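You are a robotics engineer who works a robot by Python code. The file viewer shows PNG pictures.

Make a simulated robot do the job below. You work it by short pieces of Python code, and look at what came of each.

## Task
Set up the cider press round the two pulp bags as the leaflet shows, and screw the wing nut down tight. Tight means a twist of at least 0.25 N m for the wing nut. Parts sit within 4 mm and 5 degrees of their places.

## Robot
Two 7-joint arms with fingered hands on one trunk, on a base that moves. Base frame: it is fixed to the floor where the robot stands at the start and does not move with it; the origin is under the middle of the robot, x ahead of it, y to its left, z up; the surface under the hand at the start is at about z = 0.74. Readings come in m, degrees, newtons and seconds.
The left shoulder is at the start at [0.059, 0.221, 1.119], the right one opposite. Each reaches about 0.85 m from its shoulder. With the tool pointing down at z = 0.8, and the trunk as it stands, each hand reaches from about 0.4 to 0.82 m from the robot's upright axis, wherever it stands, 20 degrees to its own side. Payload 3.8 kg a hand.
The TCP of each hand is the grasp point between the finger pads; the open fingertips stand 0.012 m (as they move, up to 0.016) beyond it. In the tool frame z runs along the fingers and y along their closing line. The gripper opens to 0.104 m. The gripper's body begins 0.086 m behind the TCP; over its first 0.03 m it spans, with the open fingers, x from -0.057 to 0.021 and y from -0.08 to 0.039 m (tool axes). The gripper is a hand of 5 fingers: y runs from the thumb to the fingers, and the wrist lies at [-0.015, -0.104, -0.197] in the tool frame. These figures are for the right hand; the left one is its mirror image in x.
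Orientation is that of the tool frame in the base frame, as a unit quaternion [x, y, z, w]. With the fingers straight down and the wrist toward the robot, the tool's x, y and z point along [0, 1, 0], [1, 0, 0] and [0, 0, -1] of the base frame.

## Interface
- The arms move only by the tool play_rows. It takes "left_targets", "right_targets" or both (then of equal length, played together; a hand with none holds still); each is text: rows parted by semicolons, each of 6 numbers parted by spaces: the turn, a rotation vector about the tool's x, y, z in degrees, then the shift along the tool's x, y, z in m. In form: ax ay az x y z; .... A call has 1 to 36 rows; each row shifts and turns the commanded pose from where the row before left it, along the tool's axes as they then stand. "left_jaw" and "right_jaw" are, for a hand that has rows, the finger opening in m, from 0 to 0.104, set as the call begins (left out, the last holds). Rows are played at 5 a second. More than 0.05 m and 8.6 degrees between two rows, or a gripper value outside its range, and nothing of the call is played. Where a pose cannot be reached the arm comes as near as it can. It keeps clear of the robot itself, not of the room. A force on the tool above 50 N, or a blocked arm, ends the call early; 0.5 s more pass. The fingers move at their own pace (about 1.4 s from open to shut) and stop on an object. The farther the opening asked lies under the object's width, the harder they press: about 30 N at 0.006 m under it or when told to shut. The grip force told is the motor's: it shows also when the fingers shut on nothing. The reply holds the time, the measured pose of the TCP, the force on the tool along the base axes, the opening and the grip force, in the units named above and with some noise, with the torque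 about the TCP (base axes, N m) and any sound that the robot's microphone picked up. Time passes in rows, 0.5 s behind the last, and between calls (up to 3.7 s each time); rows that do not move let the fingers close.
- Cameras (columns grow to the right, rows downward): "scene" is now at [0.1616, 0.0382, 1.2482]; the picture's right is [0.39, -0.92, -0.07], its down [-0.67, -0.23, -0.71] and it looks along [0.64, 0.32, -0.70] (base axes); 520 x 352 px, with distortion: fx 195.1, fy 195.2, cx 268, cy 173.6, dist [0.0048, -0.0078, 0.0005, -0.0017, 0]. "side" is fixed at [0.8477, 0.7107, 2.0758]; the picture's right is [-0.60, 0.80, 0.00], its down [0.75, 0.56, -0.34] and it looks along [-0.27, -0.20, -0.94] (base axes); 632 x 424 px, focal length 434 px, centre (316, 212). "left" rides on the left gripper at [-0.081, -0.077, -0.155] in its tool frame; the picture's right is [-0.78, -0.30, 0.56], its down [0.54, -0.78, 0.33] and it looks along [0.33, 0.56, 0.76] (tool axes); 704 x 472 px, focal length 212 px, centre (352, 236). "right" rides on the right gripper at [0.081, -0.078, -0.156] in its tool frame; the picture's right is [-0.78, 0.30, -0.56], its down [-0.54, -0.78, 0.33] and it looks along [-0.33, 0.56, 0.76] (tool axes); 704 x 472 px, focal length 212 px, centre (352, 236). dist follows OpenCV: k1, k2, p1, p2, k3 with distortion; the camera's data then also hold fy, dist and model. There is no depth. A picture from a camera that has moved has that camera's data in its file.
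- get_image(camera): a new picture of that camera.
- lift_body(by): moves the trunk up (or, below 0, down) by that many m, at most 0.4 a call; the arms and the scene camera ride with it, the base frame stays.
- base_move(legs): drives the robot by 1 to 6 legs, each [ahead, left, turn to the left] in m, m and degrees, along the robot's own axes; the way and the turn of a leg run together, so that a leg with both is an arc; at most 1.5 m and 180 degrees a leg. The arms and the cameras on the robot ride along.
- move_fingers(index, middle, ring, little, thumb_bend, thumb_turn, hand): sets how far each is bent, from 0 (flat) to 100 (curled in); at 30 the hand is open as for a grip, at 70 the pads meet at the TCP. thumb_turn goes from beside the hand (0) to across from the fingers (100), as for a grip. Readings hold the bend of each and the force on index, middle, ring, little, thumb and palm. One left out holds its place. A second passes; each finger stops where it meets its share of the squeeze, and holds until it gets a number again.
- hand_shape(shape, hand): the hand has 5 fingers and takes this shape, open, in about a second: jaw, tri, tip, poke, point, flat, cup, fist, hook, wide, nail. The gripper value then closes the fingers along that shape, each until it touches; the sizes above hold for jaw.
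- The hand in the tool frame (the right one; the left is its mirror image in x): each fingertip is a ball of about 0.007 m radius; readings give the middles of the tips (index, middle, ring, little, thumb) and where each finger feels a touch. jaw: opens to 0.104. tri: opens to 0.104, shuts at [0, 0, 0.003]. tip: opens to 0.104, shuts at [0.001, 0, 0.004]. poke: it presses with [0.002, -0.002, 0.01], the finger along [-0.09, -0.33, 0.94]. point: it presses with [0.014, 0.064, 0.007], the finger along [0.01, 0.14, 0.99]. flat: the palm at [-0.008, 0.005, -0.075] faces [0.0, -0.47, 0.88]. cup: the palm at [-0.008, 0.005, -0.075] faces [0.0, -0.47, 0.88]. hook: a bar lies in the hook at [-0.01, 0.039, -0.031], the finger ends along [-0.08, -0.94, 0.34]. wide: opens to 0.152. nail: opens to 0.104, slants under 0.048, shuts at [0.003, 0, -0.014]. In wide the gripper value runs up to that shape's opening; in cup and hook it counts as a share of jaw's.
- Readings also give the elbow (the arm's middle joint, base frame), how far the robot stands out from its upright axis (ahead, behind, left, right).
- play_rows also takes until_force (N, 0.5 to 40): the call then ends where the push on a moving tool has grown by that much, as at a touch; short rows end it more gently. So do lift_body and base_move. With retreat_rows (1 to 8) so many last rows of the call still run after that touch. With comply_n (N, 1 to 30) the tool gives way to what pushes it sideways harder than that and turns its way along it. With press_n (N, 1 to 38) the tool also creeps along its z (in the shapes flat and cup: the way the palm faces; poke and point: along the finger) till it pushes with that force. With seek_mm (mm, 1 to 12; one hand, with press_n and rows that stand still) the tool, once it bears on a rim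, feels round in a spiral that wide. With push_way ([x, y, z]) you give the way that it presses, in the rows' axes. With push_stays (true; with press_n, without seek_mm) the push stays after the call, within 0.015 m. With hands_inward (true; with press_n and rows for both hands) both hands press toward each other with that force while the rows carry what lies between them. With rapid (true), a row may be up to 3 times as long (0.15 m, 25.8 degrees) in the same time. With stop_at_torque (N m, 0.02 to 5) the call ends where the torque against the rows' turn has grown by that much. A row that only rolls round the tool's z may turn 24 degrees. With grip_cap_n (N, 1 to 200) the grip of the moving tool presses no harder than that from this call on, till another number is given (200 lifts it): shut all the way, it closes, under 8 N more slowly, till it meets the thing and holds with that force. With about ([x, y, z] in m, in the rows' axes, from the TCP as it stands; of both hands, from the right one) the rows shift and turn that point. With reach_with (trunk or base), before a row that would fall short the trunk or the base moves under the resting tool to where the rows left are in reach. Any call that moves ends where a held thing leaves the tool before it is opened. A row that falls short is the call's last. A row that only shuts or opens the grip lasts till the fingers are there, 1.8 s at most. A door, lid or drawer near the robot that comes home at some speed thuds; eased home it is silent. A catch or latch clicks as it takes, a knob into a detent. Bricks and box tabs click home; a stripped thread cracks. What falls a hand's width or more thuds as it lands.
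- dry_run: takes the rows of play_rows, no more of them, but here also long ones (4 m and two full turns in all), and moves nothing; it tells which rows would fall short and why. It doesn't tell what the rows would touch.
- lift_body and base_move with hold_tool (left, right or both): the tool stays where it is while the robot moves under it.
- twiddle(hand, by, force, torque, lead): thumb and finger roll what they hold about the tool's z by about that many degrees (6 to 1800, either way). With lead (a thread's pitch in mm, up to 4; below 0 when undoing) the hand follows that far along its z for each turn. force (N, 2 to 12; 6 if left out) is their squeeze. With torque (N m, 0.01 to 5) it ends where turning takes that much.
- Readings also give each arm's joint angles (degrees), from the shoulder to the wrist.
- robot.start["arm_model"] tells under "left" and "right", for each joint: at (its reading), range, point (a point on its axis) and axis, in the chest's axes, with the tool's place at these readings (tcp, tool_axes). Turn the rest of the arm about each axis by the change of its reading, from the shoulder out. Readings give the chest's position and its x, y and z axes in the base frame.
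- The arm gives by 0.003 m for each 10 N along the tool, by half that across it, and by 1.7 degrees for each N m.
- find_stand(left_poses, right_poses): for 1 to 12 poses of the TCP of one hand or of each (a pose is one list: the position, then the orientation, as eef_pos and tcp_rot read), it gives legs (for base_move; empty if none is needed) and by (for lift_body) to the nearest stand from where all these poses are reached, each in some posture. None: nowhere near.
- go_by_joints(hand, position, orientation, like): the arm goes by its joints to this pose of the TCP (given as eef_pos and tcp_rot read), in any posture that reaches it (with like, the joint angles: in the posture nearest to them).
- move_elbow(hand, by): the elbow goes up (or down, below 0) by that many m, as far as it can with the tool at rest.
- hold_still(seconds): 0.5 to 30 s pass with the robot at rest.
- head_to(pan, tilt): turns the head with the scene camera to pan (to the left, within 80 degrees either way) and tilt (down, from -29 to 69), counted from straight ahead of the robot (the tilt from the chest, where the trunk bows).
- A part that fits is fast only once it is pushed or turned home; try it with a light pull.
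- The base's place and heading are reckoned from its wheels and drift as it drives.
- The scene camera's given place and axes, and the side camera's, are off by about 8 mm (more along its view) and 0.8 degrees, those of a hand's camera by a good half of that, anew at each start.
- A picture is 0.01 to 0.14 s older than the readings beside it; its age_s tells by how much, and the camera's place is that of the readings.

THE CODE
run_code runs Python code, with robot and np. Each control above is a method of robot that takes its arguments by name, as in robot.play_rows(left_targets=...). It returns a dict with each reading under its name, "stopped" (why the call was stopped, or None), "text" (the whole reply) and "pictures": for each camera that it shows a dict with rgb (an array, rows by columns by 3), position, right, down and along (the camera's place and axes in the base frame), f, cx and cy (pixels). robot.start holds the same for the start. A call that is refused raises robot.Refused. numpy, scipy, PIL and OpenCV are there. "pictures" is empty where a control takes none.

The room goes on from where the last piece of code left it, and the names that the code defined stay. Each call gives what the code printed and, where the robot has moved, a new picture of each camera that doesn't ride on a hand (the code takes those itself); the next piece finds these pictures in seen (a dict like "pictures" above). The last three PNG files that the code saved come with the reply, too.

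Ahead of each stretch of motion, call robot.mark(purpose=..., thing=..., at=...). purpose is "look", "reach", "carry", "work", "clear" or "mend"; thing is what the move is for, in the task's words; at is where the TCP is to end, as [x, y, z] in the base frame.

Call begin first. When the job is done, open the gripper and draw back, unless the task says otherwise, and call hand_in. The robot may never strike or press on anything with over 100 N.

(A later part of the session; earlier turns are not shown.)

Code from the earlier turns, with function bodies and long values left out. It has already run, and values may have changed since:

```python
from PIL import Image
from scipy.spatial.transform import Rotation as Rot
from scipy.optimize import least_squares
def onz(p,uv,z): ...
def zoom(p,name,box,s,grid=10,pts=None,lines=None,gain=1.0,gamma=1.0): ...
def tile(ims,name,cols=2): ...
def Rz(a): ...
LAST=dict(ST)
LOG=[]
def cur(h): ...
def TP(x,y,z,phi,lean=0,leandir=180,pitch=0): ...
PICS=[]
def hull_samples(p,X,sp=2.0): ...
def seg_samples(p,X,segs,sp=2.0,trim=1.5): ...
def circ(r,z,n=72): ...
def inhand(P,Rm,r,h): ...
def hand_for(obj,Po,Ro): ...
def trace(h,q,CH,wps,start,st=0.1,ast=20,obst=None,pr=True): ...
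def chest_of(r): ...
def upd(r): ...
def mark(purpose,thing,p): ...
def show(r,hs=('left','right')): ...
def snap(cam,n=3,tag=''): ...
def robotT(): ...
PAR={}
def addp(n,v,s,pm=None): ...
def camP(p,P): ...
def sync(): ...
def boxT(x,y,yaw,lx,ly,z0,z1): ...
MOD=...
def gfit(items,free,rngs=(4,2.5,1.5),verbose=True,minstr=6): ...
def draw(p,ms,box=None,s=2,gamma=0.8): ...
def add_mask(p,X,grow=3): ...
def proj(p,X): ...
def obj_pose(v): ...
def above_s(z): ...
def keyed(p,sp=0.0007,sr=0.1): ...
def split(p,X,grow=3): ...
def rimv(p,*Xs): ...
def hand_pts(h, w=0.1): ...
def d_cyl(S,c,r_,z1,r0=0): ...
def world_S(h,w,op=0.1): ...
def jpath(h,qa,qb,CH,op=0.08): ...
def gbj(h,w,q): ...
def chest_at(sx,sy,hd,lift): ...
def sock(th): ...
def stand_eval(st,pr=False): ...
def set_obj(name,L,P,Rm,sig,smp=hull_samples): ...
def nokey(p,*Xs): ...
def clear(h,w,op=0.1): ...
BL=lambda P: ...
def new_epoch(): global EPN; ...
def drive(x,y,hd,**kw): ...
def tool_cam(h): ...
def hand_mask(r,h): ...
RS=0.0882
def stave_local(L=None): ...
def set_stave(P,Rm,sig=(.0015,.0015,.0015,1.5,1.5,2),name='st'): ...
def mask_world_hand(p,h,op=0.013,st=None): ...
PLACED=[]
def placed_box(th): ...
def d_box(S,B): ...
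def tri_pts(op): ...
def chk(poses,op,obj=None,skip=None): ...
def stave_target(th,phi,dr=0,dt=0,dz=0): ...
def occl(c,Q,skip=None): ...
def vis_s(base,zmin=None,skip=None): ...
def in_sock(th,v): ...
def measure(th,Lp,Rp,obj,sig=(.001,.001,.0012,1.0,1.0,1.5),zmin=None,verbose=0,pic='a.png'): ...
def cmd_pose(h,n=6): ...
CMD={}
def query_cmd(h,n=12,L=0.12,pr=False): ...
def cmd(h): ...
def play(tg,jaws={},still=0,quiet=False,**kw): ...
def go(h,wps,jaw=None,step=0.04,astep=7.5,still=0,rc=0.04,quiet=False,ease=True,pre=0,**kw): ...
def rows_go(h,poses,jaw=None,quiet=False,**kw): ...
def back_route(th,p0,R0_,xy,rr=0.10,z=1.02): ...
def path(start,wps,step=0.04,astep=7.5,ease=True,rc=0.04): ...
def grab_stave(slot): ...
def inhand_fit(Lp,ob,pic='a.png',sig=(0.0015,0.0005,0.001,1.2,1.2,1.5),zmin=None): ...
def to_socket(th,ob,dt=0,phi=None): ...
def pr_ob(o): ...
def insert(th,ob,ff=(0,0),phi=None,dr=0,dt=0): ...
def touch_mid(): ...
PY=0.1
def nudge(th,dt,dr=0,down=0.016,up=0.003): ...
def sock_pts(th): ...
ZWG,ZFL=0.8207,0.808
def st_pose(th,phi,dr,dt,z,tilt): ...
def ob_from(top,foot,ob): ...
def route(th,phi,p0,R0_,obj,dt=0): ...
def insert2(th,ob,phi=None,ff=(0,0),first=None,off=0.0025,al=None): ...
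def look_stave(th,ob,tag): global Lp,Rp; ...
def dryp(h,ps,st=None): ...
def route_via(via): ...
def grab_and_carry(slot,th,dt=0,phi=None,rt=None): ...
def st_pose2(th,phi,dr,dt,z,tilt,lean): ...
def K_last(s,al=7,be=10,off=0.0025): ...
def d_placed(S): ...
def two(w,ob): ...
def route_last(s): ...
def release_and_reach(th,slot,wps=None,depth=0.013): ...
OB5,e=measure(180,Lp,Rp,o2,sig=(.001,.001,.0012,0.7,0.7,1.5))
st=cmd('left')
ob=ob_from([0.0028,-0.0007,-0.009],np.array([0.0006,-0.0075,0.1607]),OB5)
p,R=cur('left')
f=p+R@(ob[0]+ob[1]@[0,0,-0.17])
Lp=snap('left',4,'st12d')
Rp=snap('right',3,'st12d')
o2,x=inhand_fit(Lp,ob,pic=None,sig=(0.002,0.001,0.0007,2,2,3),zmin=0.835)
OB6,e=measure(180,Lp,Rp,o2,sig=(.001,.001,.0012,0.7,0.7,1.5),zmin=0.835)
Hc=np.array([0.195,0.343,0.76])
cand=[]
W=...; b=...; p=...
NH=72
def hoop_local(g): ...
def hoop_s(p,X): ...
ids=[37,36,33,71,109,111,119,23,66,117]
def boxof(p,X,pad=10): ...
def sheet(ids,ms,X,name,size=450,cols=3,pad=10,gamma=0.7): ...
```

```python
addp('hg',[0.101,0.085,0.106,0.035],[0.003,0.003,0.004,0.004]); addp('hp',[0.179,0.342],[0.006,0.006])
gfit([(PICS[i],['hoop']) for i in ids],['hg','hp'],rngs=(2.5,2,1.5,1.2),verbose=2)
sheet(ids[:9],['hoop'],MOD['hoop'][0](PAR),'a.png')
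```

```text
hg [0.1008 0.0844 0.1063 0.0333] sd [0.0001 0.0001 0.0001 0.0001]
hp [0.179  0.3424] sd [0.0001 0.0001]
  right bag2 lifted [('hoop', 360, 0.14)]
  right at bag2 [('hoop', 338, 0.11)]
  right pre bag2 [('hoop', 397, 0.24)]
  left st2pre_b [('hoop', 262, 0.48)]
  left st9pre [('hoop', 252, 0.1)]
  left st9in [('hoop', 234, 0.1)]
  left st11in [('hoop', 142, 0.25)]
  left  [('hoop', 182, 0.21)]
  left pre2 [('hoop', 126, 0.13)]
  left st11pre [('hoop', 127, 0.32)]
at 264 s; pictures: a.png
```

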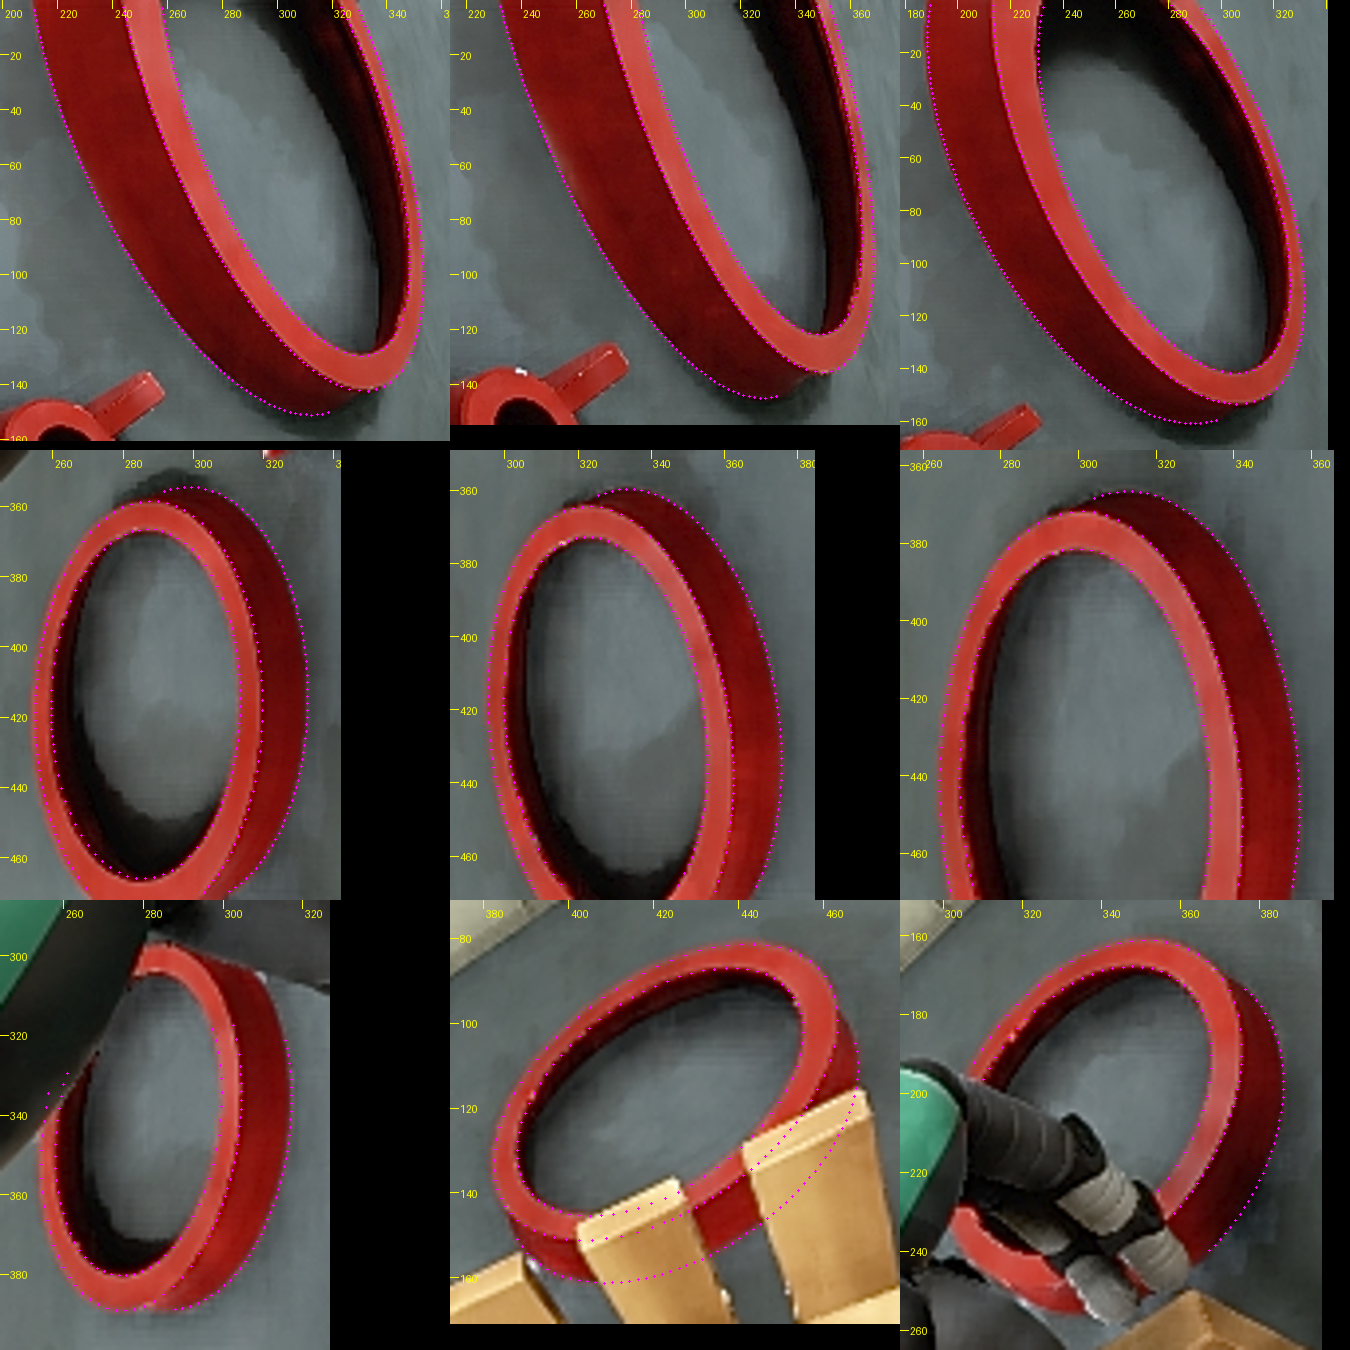

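```python
print(robotT())
HC=np.r_[PAR['hp'],0.7397+PAR['hg'][3]]
q0=np.radians(LAST['left_joint angles']); CH=chest_of(LAST)
def hoop_grip(C,phi,rg=0.0935,d=0.004,pitch=0): 
    return TP(*(C-Rz(phi)@[rg,0,0]-[0,0,d]),phi,pitch=pitch)
for phi in(-40,-20,0,15,30,45):
    g=hoop_grip(HC,phi); up=(g[0]+[0,0,0.1],g[1])
    t=trace('left',q0,CH,[up,g],cur('left'),pr=False); print('table',phi,g[0],np.degrees(t[0]).round(),t[1:],dryp('left',[up,g]).split('\n')[0][:150])
for phi in(-90,-75,-60,-45,-30,-15,0):
    g=hoop_grip(np.array([0,0,1.115]),phi); g2=hoop_grip(np.array([0,0,0.99]),phi)
    t=trace('left',q0,CH,[g],cur('left'),pr=False); t2=trace('left',t[0],CH,[g2],g,pr=False); print('press',phi,np.degrees(t[0]).round(),t[1:],np.degrees(t2[0]).round(),t2[1:])
```

```text
[-0.5309 -0.0443 -2.9573]
table -40 [0.1074 0.4025 0.769 ] [ 50.  24. -42.   2. 106. -52. -96.] (np.float64(0.1411), 0, np.float64(0.208)) left hand would fall short: row 1, 2 (row 1: the arm is stretched; short by 0.072 m and 6.0 degrees; the last pose is in reach with the trunk moved by
table -20 [0.0911 0.3743 0.769 ] [ 47.  20. -39.   2. 104. -36. -80.] (np.float64(0.1043), 0, np.float64(0.206)) left hand would fall short: row 1, 2 (row 1: the arm is stretched; short by 0.016 m and 1.0 degrees; the last pose is in reach with the trunk moved by
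table 0 [0.0855 0.3424 0.769 ] [ 46.  21. -56.   8. 100. -19. -42.] (np.float64(0.0467), 6, np.float64(0.2)) left hand would fall short: row 2 (row 2: the arm is stretched; short by 0.054 m and 0.0 degrees; the last pose is in reach with the trunk moved by -0
table 15 [0.0887 0.3182 0.769 ] [ 50.  16. -82.   4.  83. -13.  10.] (np.float64(0.0222), 2, np.float64(0.194)) left hand would fall short: row 2 (row 2: the arm is stretched; short by 0.033 m and 0.0 degrees; the last pose is in reach with the trunk moved by -0
table 30 [0.098  0.2956 0.769 ] [ 50.  11. -84.   2.  47. -20.  60.] (np.float64(0.0313), 0, np.float64(0.178)) left hand would fall short: row 2 (row 2: the arm is stretched; short by 0.04 m and 0.0 degrees; the last pose is in reach with the trunk moved by -0.
table 45 [0.1129 0.2762 0.769 ] [ 49.  15. -67.  19.  18. -40.  84.] (np.float64(0.0446), 17, np.float64(0.154)) left hand would fall short: row 2 (row 2: the arm is stretched; short by 0.078 m and 0.0 degrees; the last pose is in reach with the trunk moved by -0
press -90 [ 67.  43. -62.  76. 102. -78. -61.] (np.float64(0.0), 31, np.float64(0.227)) [ 55.  37. -60.  66.  97. -70. -72.] (np.float64(0.0), 41, np.float64(0.235))
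press -75 [ 64.  52. -63.  92.  97. -67. -40.] (np.float64(0.0), 29, np.float64(0.234)) [ 50.  46. -62.  83.  91. -58. -50.] (np.float64(0.0), 53, np.float64(0.235))
press -60 [ 62.  57. -64. 105.  85. -59. -16.] (np.float64(0.0), 28, np.float64(0.237)) [ 49.  53. -66.  97.  79. -48. -23.] (np.float64(0.0), 42, np.float64(0.235))
press -45 [ 61.  59. -65. 115.  69. -59.  12.] (np.float64(0.0), 25, np.float64(0.247)) [ 48.  55. -69. 107.  57. -46.  10.] (np.float64(0.0), 32, np.float64(0.235))
press -30 [ 60.  56. -66. 122.  53. -67.  38.] (np.float64(0.0), 22, np.float64(0.265)) [ 46.  53. -71. 113.  38. -54.  39.] (np.float64(0.0), 25, np.float64(0.235))
press -15 [ 60.  49. -68. 125.  42. -79.  58.] (np.float64(0.0), 19, np.float64(0.267)) [ 48.  47. -75. 116.  26. -66.  61.] (np.float64(0.0), 23, np.float64(0.235))
press 0 [ 64.  40. -73. 122.  36. -92.  76.] (np.float64(0.0), 22, np.float64(0.267)) [ 53.  39. -82. 114.  21. -79.  81.] (np.float64(0.0), 25, np.float64(0.235))
at 264 s; pictures: scene, side
```

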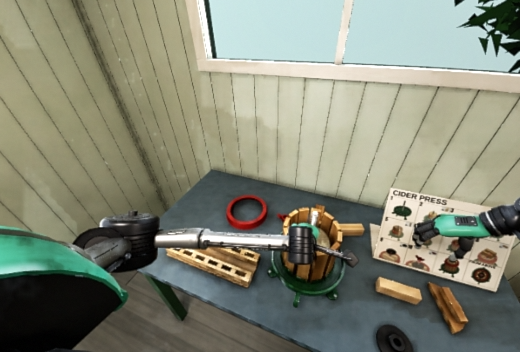

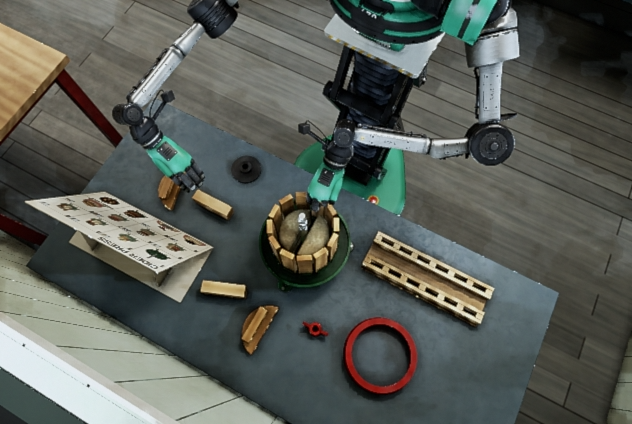

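```python
rx,ry,rh=robotT()
for lift in(0.15,0.12,0.09,0.05,0.0):
    CHl=chest_at(rx,ry,rh,lift)
    for phi in(0,15):
        g=hoop_grip(HC,phi); up=(g[0]+[-0.02,0,0.12],g[1])
        t=trace('left',q0,CHl,[(cur('left')[0]+[0,0.2,0],cur('left')[1]),up,g],cur('left'),pr=False); s='lift %.2f pick %d %s %s'%(lift,phi,np.degrees(t[0]).round(),t[1:3])
        print(s)
    for ph2 in(-75,-60,-45):
        w=[(g[0]+[0,0,0.15],g[1]),hoop_grip(np.array([0.05,0.15,1.11]),ph2*0.7),hoop_grip(np.array([0,0,1.115]),ph2)]
        t1=trace('left',t[0],CHl,w,g,pr=False); t2=trace('left',t1[0],CHl,[hoop_grip(np.array([0,0,0.99]),ph2)],w[-1],pr=False)
        print('      place',ph2,np.degrees(t1[0]).round(),t1[1:3],np.degrees(t2[0]).round(),t2[1:3])
```

```text
lift 0.15 pick 0 [ 47.  40. -61.  43.  68. -27.   2.] (np.float64(0.0), 15)
lift 0.15 pick 15 [ 46.  39. -62.  50.  38. -34.  43.] (np.float64(0.0), 15)
      place -75 [ 68.  51. -54.  96.  97. -77. -34.] (np.float64(0.0), 38) [ 56.  51. -58.  93.  92. -65. -41.] (np.float64(0.0), 45)
      place -60 [ 66.  57. -54. 109.  88. -71. -11.] (np.float64(0.0), 35) [ 54.  57. -60. 106.  80. -57. -16.] (np.float64(0.0), 36)
      place -45 [ 66.  59. -56. 119.  75. -70.  13.] (np.float64(0.0), 25) [ 54.  59. -63. 116.  63. -55.  12.] (np.float64(0.0), 25)
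lift 0.12 pick 0 [ 47.  46. -61.  53.  63. -31.  10.] (np.float64(0.0), 12)
lift 0.12 pick 15 [ 47.  44. -62.  59.  38. -39.  46.] (np.float64(0.0), 12)
      place -75 [ 73.  51. -55.  96.  99. -79. -32.] (np.float64(0.0), 36) [ 60.  52. -59.  95.  94. -66. -39.] (np.float64(0.0), 43)
      place -60 [ 71.  57. -54. 108.  90. -74. -10.] (np.float64(0.0), 36) [ 59.  58. -60. 108.  82. -59. -14.] (np.float64(0.0), 35)
      place -45 [ 72.  59. -56. 118.  79. -73.  14.] (np.float64(0.0), 26) [ 60.  60. -64. 118.  66. -58.  14.] (np.float64(0.0), 25)
lift 0.09 pick 0 [ 49.  52. -61.  62.  60. -34.  16.] (np.float64(0.0), 10)
lift 0.09 pick 15 [ 49.  49. -62.  67.  39. -43.  48.] (np.float64(0.0), 10)
      place -75 [ 79.  52. -56.  95. 102. -81. -30.] (np.float64(0.0), 34) [ 66.  54. -60.  98.  96. -68. -36.] (np.float64(0.0), 41)
      place -60 [ 77.  57. -55. 108.  93. -76.  -8.] (np.float64(0.0), 36) [ 64.  60. -61. 110.  85. -61. -13.] (np.float64(0.0), 34)
      place -45 [ 79.  59. -57. 118.  83. -76.  15.] (np.float64(0.0), 26) [ 66.  62. -65. 120.  70. -60.  15.] (np.float64(0.0), 24)
lift 0.05 pick 0 [ 52.  59. -60.  73.  59. -39.  21.] (np.float64(0.0), 6)
lift 0.05 pick 15 [ 53.  56. -62.  77.  41. -48.  50.] (np.float64(0.0), 6)
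      place -75 [ 88.  52. -57.  96. 105. -84. -27.] (np.float64(0.0), 31) [ 74.  57. -61. 101. 100. -71. -33.] (np.float64(0.0), 38)
      place -60 [ 87.  57. -56. 108.  97. -80.  -6.] (np.float64(0.0), 35) [ 74.  62. -62. 114.  89. -64. -10.] (np.float64(0.0), 30)
      place -45 [ 90.  59. -58. 118.  88. -79.  17.] (np.float64(0.0), 26) [ 77.  64. -67. 123.  76. -63.  17.] (np.float64(0.0), 21)
lift 0.00 pick 0 [ 59.  67. -61.  84.  61. -44.  25.] (np.float64(0.0), 4)
lift 0.00 pick 15 [ 61.  63. -64.  88.  45. -53.  52.] (np.float64(0.0), 3)
      place -75 [101.  52. -59.  95. 110. -88. -24.] (np.float64(0.0), 27) [ 86.  59. -63. 104. 104. -74. -29.] (np.float64(0.0), 34)
      place -60 [100.  57. -58. 107. 103. -84.  -4.] (np.float64(0.0), 30) [ 86.  64. -64. 116.  95. -68.  -7.] (np.float64(0.0), 28)
      place -45 [104.  58. -61. 116.  95. -83.  18.] (np.float64(0.0), 28) [ 91.  66. -68. 126.  83. -68.  19.] (np.float64(0.0), 18)
at 264 s; pictures: none, as the robot has not moved
```

```python
PLACED.append(180)
st=cmd('left'); PH=8
g=hoop_grip(HC,PH); above=(np.r_[g[0][0]-0.025,g[0][1]-0.008,0.985],g[1])
wps=[(np.r_[st[0][:2],1.012],st[1],0.025),(np.array([-0.075,0.10,1.02]),TP(0,0,0,3)[1]),above]
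ps=path(st,wps,0.04,7.5,rc=0.025); print(chk(ps[2:],0.046),dryp('left',ps))
mark('clear','stave',ps[1][0]); r=rows_go('left',[st]+ps[:2],jaw=0.046,quiet=True); assert not r['stopped']
mark('reach','hoop',g[0]); r=rows_go('left',ps[2:]); assert not r['stopped']
r=upd(robot.lift_body(by=-0.13,hold_tool='right')); CMD.clear(); show(r)
Lp=snap('left',4,'hoop pre'); Rp=snap('right',4,'basket'); Sp=snap('scene',2,'hoop pre')
keyed(Lp); addp('hp',PAR['hp'],[0.004,0.004]); hp0=PAR['hp'].copy()
gfit([(Lp,['hoop'])],['hp'],rngs=(3,2,1.3),verbose=2)
draw(Lp,['hoop','rim'],None,1.6).save('a.png'); Image.fromarray(Rp['rgb']).save('b.png')
```

```text
[0.034 0.088 0.166 0.025 1.    0.293] every row is in reach
left T [0.0618 0.3232 0.9847] phi 7.8 z [-0.001  0.001 -1.   ] F [-0.2 -0.5 -0.3] M [-0.03  0.    0.01] w 0.0458 g 0.1
   q [49.1, 58.5, -61.4, 78.3, 49.5, -46.9, 37.6] ff [0.0, 0.1, 0.1, 0.1, 0.1, 0.0] bend [52.0, 53.0, 95.0, 96.0, 53.0, 100.0] elbow [-0.357  0.404  1.256]
t 269.1 | left joints allow a turn about the tool's z of: [70.0, -100.0]
   err mm [ 0.4  1.8 -0.3] deg [ 0.08  0.08 -0.22]
left T [0.0602 0.3212 0.8569] phi 7.8 z [ 0.001  0.004 -1.   ] F [0.  0.1 0.5] M [ 0.    0.   -0.02] w 0.0458 g 0.1
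   q [34.0, 54.6, -34.6, 84.5, 41.6, -55.1, 31.2] ff [0.0, 0.0, 0.0, 0.1, 0.1, 0.1] bend [52.0, 53.0, 95.0, 96.0, 53.0, 100.0] elbow [-0.366  0.396  1.079]
right T [ 0.0187 -0.3393  1.0114] phi 79.6 z [ 0.004 -0.001 -1.   ] F [-0.1  0.2  0.2] M [-0.02  0.    0.02] w 0.0665 g 0.1
   q [63.4, 39.4, -35.5, 64.7, 88.5, -94.8, -67.5] ff [0.1, 0.0, 0.0, 0.0, 0.0, 0.0] bend [45.0, 45.0, 45.0, 45.0, 45.0, 99.0] elbow [-0.305 -0.452  1.129]
t 271.7 | 
hp [0.1782 0.3425] sd [0.0001 0.0001]
  left hoop pre [('hoop', 323, 0.15)]
at 272 s; pictures: scene, side, a.png, b.png
```

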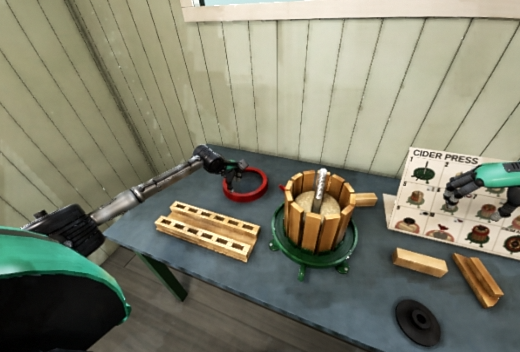

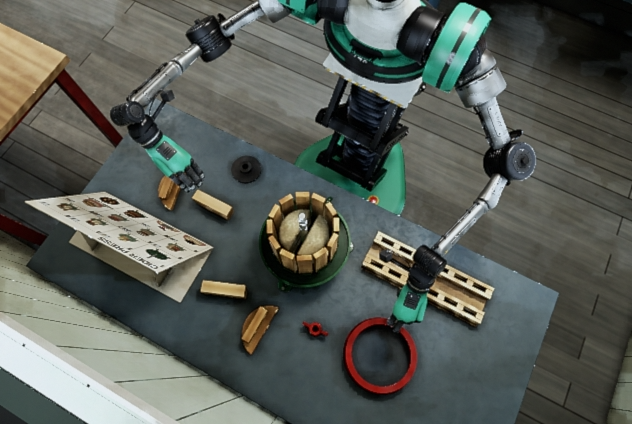

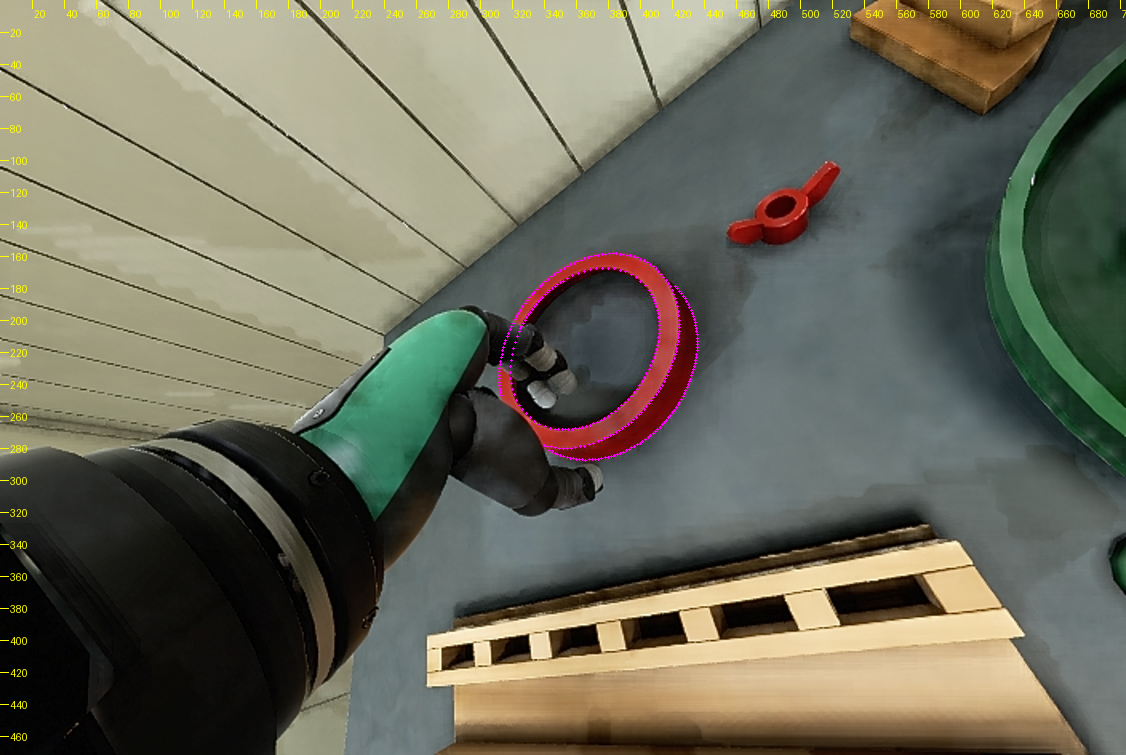

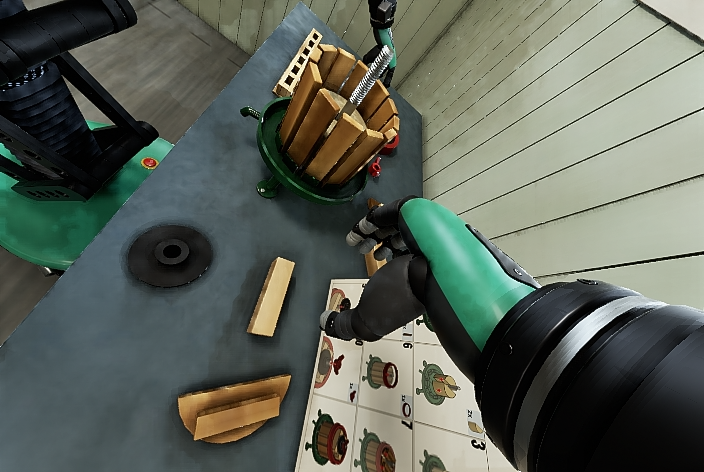

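```python
def placed_box(th): s=sock(th); return boxT(s[0],s[1],th+PY,0.013,0.0376,0.809,0.979)
keyed(Rp); keyed(Sp,0.003,0.3)
def ring_tops(P): return np.vstack([boxT(*sock(t)[:2],t+PY,0.013,0.0376,0.809,P['ztop'][0]) for t in range(0,360,30)])
X=placed_box(0); top=[i for i in range(8) if X[i,2]>0.9]; print(X)
def tops_s(p,X):
    segs=[]
    for k in range(12):
        T_=[8*k+i for i in top]; Q=X[T_]; o=np.argsort(np.arctan2(*(Q-Q.mean(0))[:,[1,0]].T)); T_=[T_[i] for i in o]
        segs+=[(T_[i],T_[(i+1)%4]) for i in range(4)]
    return seg_samples(p,X,segs,trim=1.0)
addp('ztop',[0.979],[0.002]); MOD['tops']=(ring_tops,tops_s)
Rm_=add_mask(dict(Rp),None) if False else Rp
gfit([(Rp,['rim','tab','A'])],[Rp['key']],rngs=(2.5,1.5),verbose=1)
gfit([(Sp,['rim','tab','A','hoop','leaf'])],[Sp['key']],rngs=(3,2,1.5),verbose=1)
gfit([(Rp,['tops']),(Sp,['tops'])],['ztop'],rngs=(1.5,1.2),verbose=2)
sheet([Rp,Sp],['tops'],ring_tops(PAR),'a.png',size=750,cols=2,pad=4)
```

```text
[[ 0.0817 -0.0187  0.809 ]
 [ 0.0817 -0.0187  0.979 ]
 [ 0.0817  0.0189  0.809 ]
 [ 0.0817  0.0189  0.979 ]
 [ 0.0947 -0.0186  0.809 ]
 [ 0.0947 -0.0186  0.979 ]
 [ 0.0947  0.019   0.809 ]
 [ 0.0947  0.019   0.979 ]]
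pic140612102598528 [0.001  0.0002 0.0005 0.0373 0.1153 0.0245] sd [0.0004 0.0003 0.0004 0.0328 0.052  0.0377]
pic140612102171584 [-0.0006  0.0001  0.0015 -0.0372  0.047  -0.023 ] sd [0.0011 0.0016 0.0006 0.1186 0.0733 0.0404]
ztop [0.9793] sd [0.0002]
  right basket [('tops', 217, 0.3)]
  scene hoop pre [('tops', 130, 0.33)]
at 272 s; pictures: a.png
```

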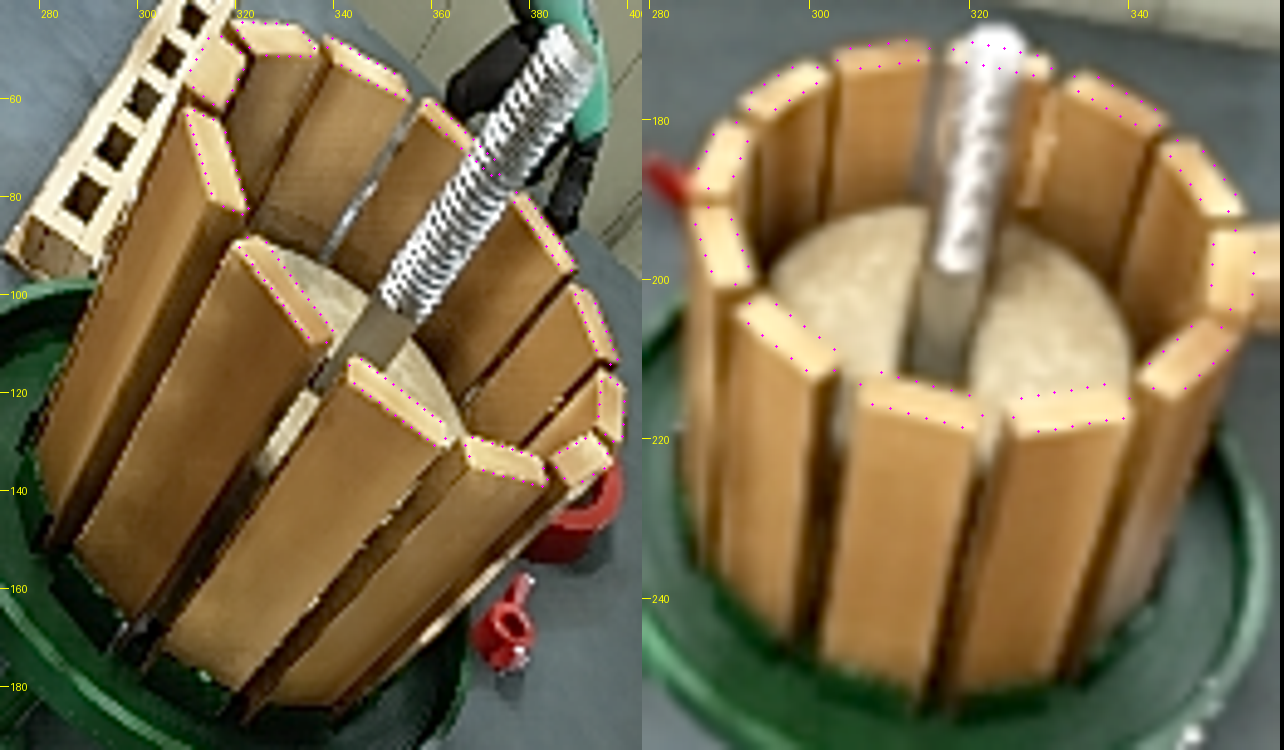

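```python
HC=np.r_[0.1784,0.3425,0.7397+PAR['hg'][3]]
g=hoop_grip(HC,PH,rg=0.0935,d=0.0055)
ps=path(cmd('left'),[(g[0]+[0,0,0.035],g[1],0.03),g+(0.018,)],0.03,7.5,rc=0.015); print(dryp('left',ps))
r=rows_go('left',ps)
r=rows_go('left',[g,g],jaw=0.0,grip_cap_n=30); print(r['left_fingertips'],r['left_touch'])
Lp=snap('left',3,'hoop grip')
draw(Lp,['hoop'],[270,120,470,340],4.5).save('a.png')
HOB=inhand(HC,np.eye(3),LAST,'left'); print(HOB)
```

```text
every row is in reach
left T [0.0849 0.3308 0.7686] phi 7.8 z [-0.001  0.001 -1.   ] F [ 0.7 -0.4  0.3] M [-0.01 -0.02  0.  ] w 0.0458 g 0.0
   q [36.7, 43.3, -37.7, 63.4, 39.3, -43.2, 23.4] ff [0.1, 0.0, 0.0, 0.0, 0.0, 0.1] bend [52.0, 53.0, 95.0, 96.0, 53.0, 100.0] elbow [-0.339  0.353  1.049]
t 273.1 | left joints allow a turn about the tool's z of: [50.0, -80.0]
   err mm [-0.9  1.3  1.1] deg [ 0.08  0.08 -0.22]
left T [0.0867 0.3306 0.767 ] phi 7.8 z [-0.011  0.003 -1.   ] F [ 0.2 -0.7 -1. ] M [0.04 0.43 0.04] w 0.0045 g 30.1
   q [37.4, 42.9, -37.9, 62.7, 39.6, -44.0, 22.9] ff [18.1, 14.9, 0.0, 0.0, 27.9, 0.1] bend [69.0, 70.0, 100.0, 100.0, 67.0, 100.0] elbow [-0.337  0.352  1.051]
t 276.0 | left joints allow a turn about the tool's z of: [50.0, -80.0]
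   err mm [ 0.9  1.1 -0.5] deg [ 0.17  0.65 -0.22]
[[-0.0111, 0.0078, 0.0032], [0.0063, 0.0076, 0.0018], [0.0245, -0.0057, -0.0638], [0.0366, -0.0071, -0.0693], [0.0017, -0.0062, 0.0009]] [[-0.0104, 0.0122, -0.008], [0.0062, 0.0093, -0.0033], None, None, [0.0008, -0.003, 0.0003]]
(array([-0.0006,  0.0924, -0.007 ]), array([[-0.1353,  0.9908,  0.0045],
       [ 0.9907,  0.1353, -0.0108],
       [-0.0113,  0.003 , -0.9999]]))
at 276 s; pictures: scene, side, a.png
```

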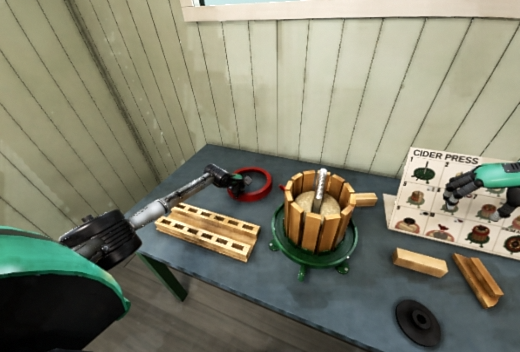

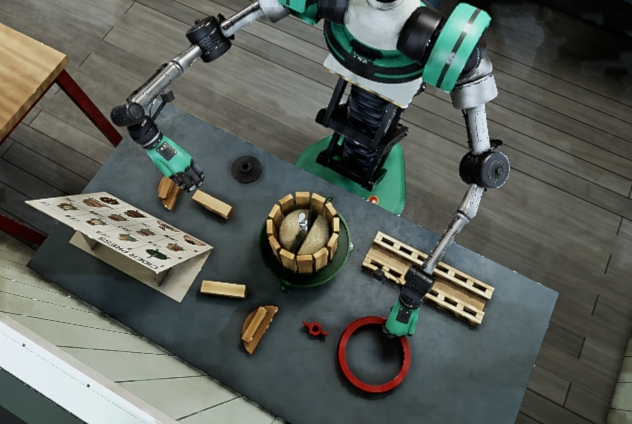

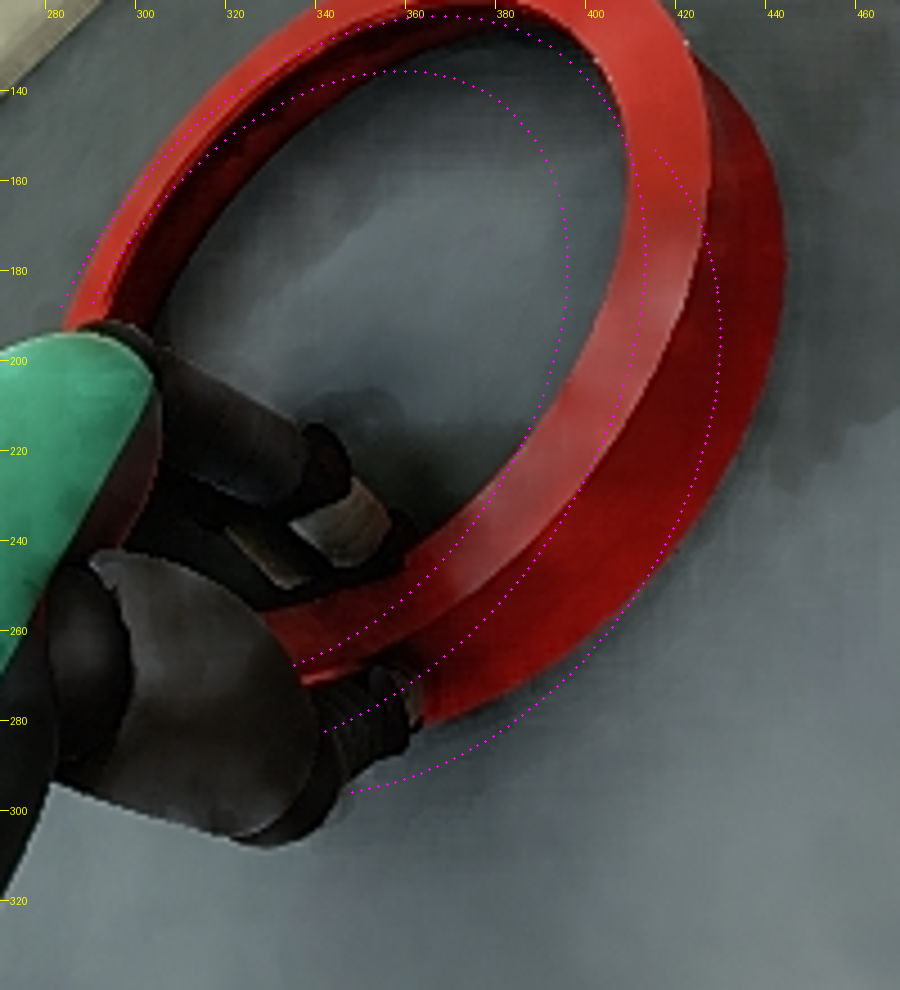

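```python
HL=hoop_local(PAR['hg'])
def hoop_fit(views,P0,R0m,sp=0.004,sr=3,rngs=(4,2.5,1.5),verbose=True):
    addp('ho',np.r_[P0,Rot.from_matrix(R0m).as_rotvec(degrees=True)[:2]],[sp]*3+[sr]*2)
    MOD['ho']=(lambda P:HL@Rot.from_rotvec(np.radians([P['ho'][3],P['ho'][4],0])).as_matrix().T+P['ho'][:3],hoop_s)
    gfit([(v,['ho']) for v in views],['ho'],rngs=rngs,verbose=2 if verbose else 0)
    v=PAR['ho']; return v[:3].copy(),Rot.from_rotvec(np.radians([v[3],v[4],0])).as_matrix()
c=camP(Lp,PAR)
pts=np.array([onz(c,np.array(u,float),HC[2]) for u in[(428,155),(420,200),(400,238),(365,262),(300,160),(340,120),(285,193)]])
A=np.c_[2*pts[:,:2],np.ones(len(pts))]; s=np.linalg.lstsq(A,(pts[:,:2]**2).sum(1),rcond=None)[0]; print(s[:2],np.sqrt(s[2]+s[0]**2+s[1]**2))
P,Rm=hoop_fit([Lp],np.r_[s[:2],HC[2]],np.eye(3))
draw(Lp,['ho'],[270,100,470,340],4.0).save('a.png')
print(inhand(P,Rm,LAST,'left'))
```

```text
[0.1889 0.324 ] 0.10266706783244813
ho [ 0.1862  0.3237  0.7775 -0.4795  1.4845] sd [0.0003 0.0001 0.0003 0.1292 0.1281]
  left hoop grip [('ho', 385, 0.14)]
(array([-0.0202,  0.0976, -0.0116]), array([[-0.1355,  0.9907,  0.0092],
       [ 0.9907,  0.1353,  0.016 ],
       [ 0.0146,  0.0113, -0.9998]]))
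at 276 s; pictures: a.png
```

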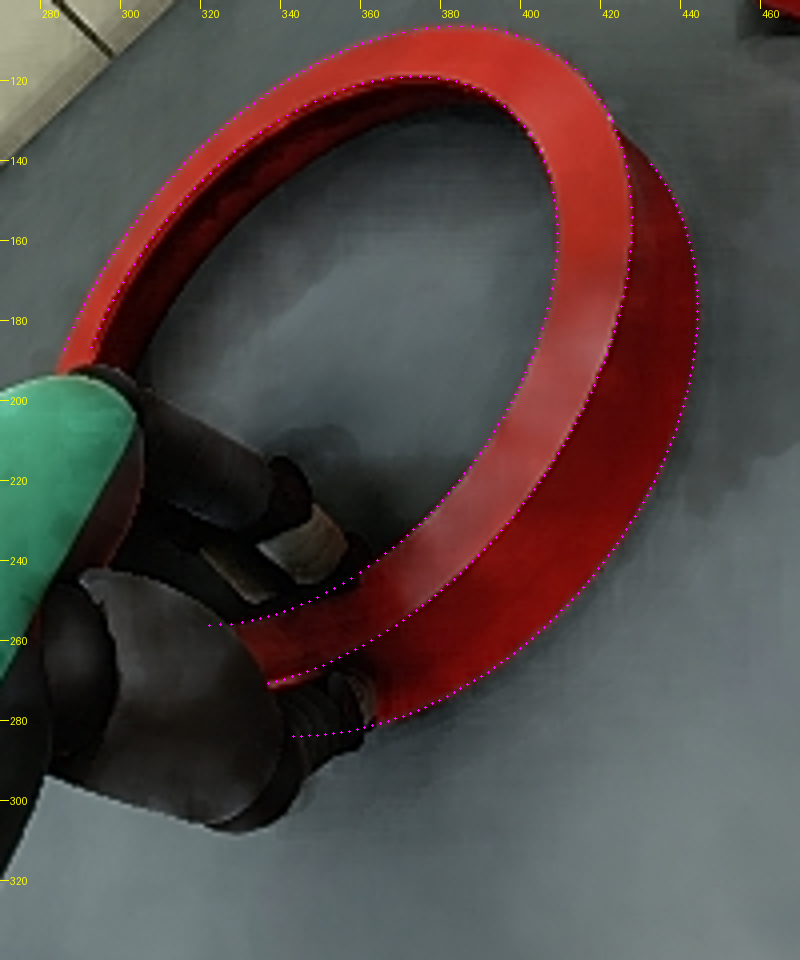

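```python
print(LOG[-1]['text'][:900])
HOB=inhand(P,Rm,LAST,'left')
st=cmd('left'); mark('carry','hoop',hoop_grip(np.array([0,0,0.99]),-60)[0])
r=rows_go('left',[(st[0]+[0,0,z],st[1]) for z in(0.008,0.022,0.04,0.055)]); print(r['left_fingertips'],r['left_touch'])
Lp=snap('left',3,'hoop up'); p,R=cur('left')
P,Rm=hoop_fit([Lp],p+R@HOB[0],R@HOB[1],rngs=(6,4,2.5,1.5))
draw(Lp,['ho'],[270,100,470,340],4.0).save('a.png')
HOB=inhand(P,Rm,LAST,'left'); print(HOB)
```

```text
time_s: 276.0
left_eef_pos: [0.6235, 0.8037, 0.767]
left_tcp_rot: [0.596, 0.803, -0.003, -0.005]
left_contact_force: [0.3, -0.7, -1.0]
left_mean force: [-0.12, 0.07, -0.04]
left_moment: [-0.03, 0.43, 0.04]
left_gripper_width: 0.0045
left_grip_force: 30.1
left_shape: tri
left_bend: [69.0, 70.0, 100.0, 100.0, 67.0, 100.0]
left_finger forces: [18.1, 14.9, 0.0, 0.0, 27.9, 0.1]
left_fingertips: [[-0.0111, 0.0078, 0.0032], [0.0063, 0.0076, 0.0018], [0.0245, -0.0057, -0.0638], [0.0366, -0.0071, -0.0693], [0.0017, -0.0062, 0.0009]]
left_touch: [[-0.0104, 0.0122, -0.008], [0.0062, 0.0093, -0.0033], -, -, [0.0008, -0.003, 0.0003]]
left_joint angles: [37.4, 42.9, -37.9, 62.7, 39.6, -44.0, 22.9]
left_elbow: [0.2018, 0.7584, 1.0511]
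right_eef_pos: [0.6623, 0.1316, 1.0095]
right_tcp_rot: [0.012, 1.0, -0.001, 0.001]
right_contact_force: [0.3, -0.6, -0.1]
right_mean force: [0.07, 0.01, 0.13]
right_momen
left T [0.0859 0.3302 0.8245] phi 7.8 z [-0.01   0.002 -1.   ] F [-0.7 -0.1 -6.5] M [-0.07  0.52 -0.03] w 0.0069 g 30.6
   q [37.8, 47.7, -35.6, 72.1, 41.1, -51.5, 24.8] ff [21.2, 16.6, 0.0, 0.1, 30.6, 0.1] bend [70.0, 70.0, 100.0, 100.0, 67.0, 100.0] elbow [-0.343  0.373  1.067]
t 277.3 | left joints allow a turn about the tool's z of: [60.0, -90.0]
   err mm [0.1 0.7 2. ] deg [ 0.09  0.57 -0.22]
[[-0.0082, 0.0096, 0.0031], [0.0143, 0.0069, 0.0015], [0.0251, -0.005, -0.0657], [0.0378, -0.0048, -0.0709], [0.0033, -0.0061, 0.0011]] [[-0.0099, 0.0141, -0.0085], [0.0157, 0.0099, -0.0037], None, None, [0.0032, -0.0037, 0.0013]]
ho [ 0.184   0.3268  0.8378 -0.675   6.2065] sd [0.0007 0.0005 0.0008 0.3588 0.2949]
  left hoop up [('ho', 183, 0.8)]
(array([-0.0166,  0.0966, -0.0143]), array([[-0.1354,  0.9908, -0.0001],
       [ 0.9859,  0.1348,  0.0992],
       [ 0.0983,  0.0133, -0.9951]]))
at 277 s; pictures: scene, side, a.png
```

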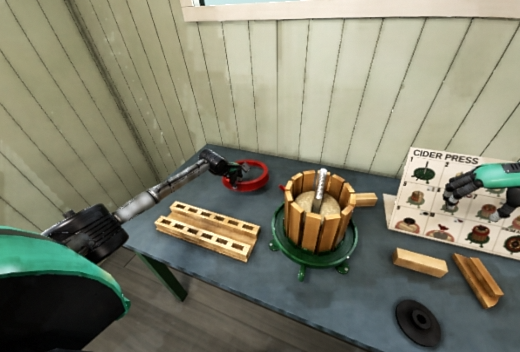

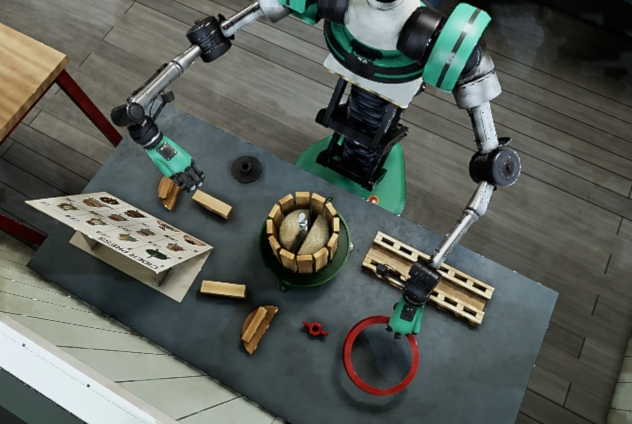

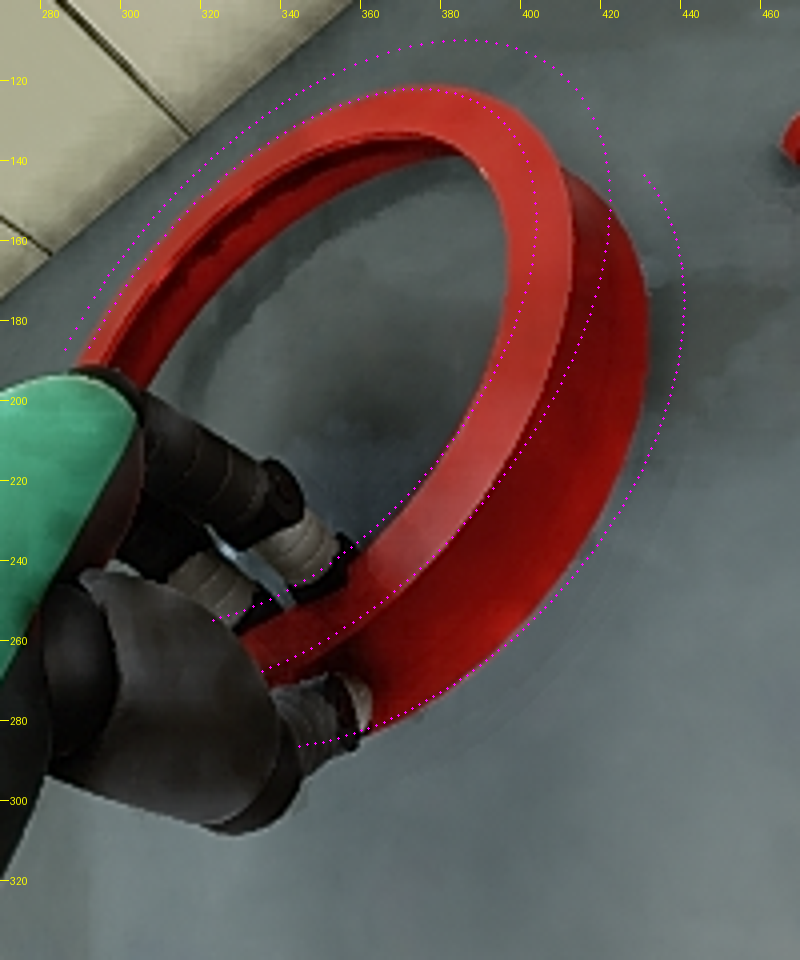

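```python
def hoop_click(pic,uv_out,uv_in,P0,rv0):
    c=camP(pic,PAR); g=PAR['hg']
    def f(x):
        Rm=Rot.from_rotvec(np.radians([x[3],x[4],0])).as_matrix(); e=[]
        for uvs,r_ in((uv_out,g[0]),(uv_in,g[1])):
            C=proj(c,circ(r_,0,720)@Rm.T+x[:3])
            for u in uvs: e.append(np.linalg.norm(C-u,axis=1).min())
        return np.r_[e,(x[:3]-P0)/0.02,(x[3:]-rv0)/20]
    return least_squares(f,np.r_[P0,rv0],diff_step=1e-3,x_scale=[.001,.001,.001,1,1]).x
x=hoop_click(Lp,[(375,121.5),(413,180),(400,222),(368,256),(340,130),(310,160),(290,189),(337,270)],[(372,132.5),(397,175),(385,213),(362,238),(340,142),(312,172)],np.array([0.18,0.333,0.82]),np.array([-1,12.]))
print(x)
P,Rm=hoop_fit([Lp],x[:3],Rot.from_rotvec(np.radians([x[3],x[4],0])).as_matrix(),rngs=(3,2,1.3))
draw(Lp,['ho'],[270,100,470,340],4.0).save('a.png')
HOB=inhand(P,Rm,LAST,'left'); print(HOB)
print('lowest',(HL@Rm.T+P)[:,2].min())
Sp=snap('scene',2,'hoop up'); draw(Sp,['ho'],[190,130,290,210],8).save('b.png')
```

```text
[ 0.1954  0.3381  0.8153 -1.9698  1.6794]
ho [ 0.1866  0.3376  0.8263 -1.6885  5.8477] sd [0.0004 0.0001 0.0005 0.1728 0.1384]
  left hoop up [('ho', 321, 0.15)]
(array([-0.0063,  0.1008, -0.0028]), array([[-0.1364,  0.9905,  0.0182],
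       [ 0.9864,  0.134 ,  0.0954],
       [ 0.092 ,  0.031 , -0.9953]]))
lowest 0.7818968969842162
at 277 s; pictures: a.png, b.png
```

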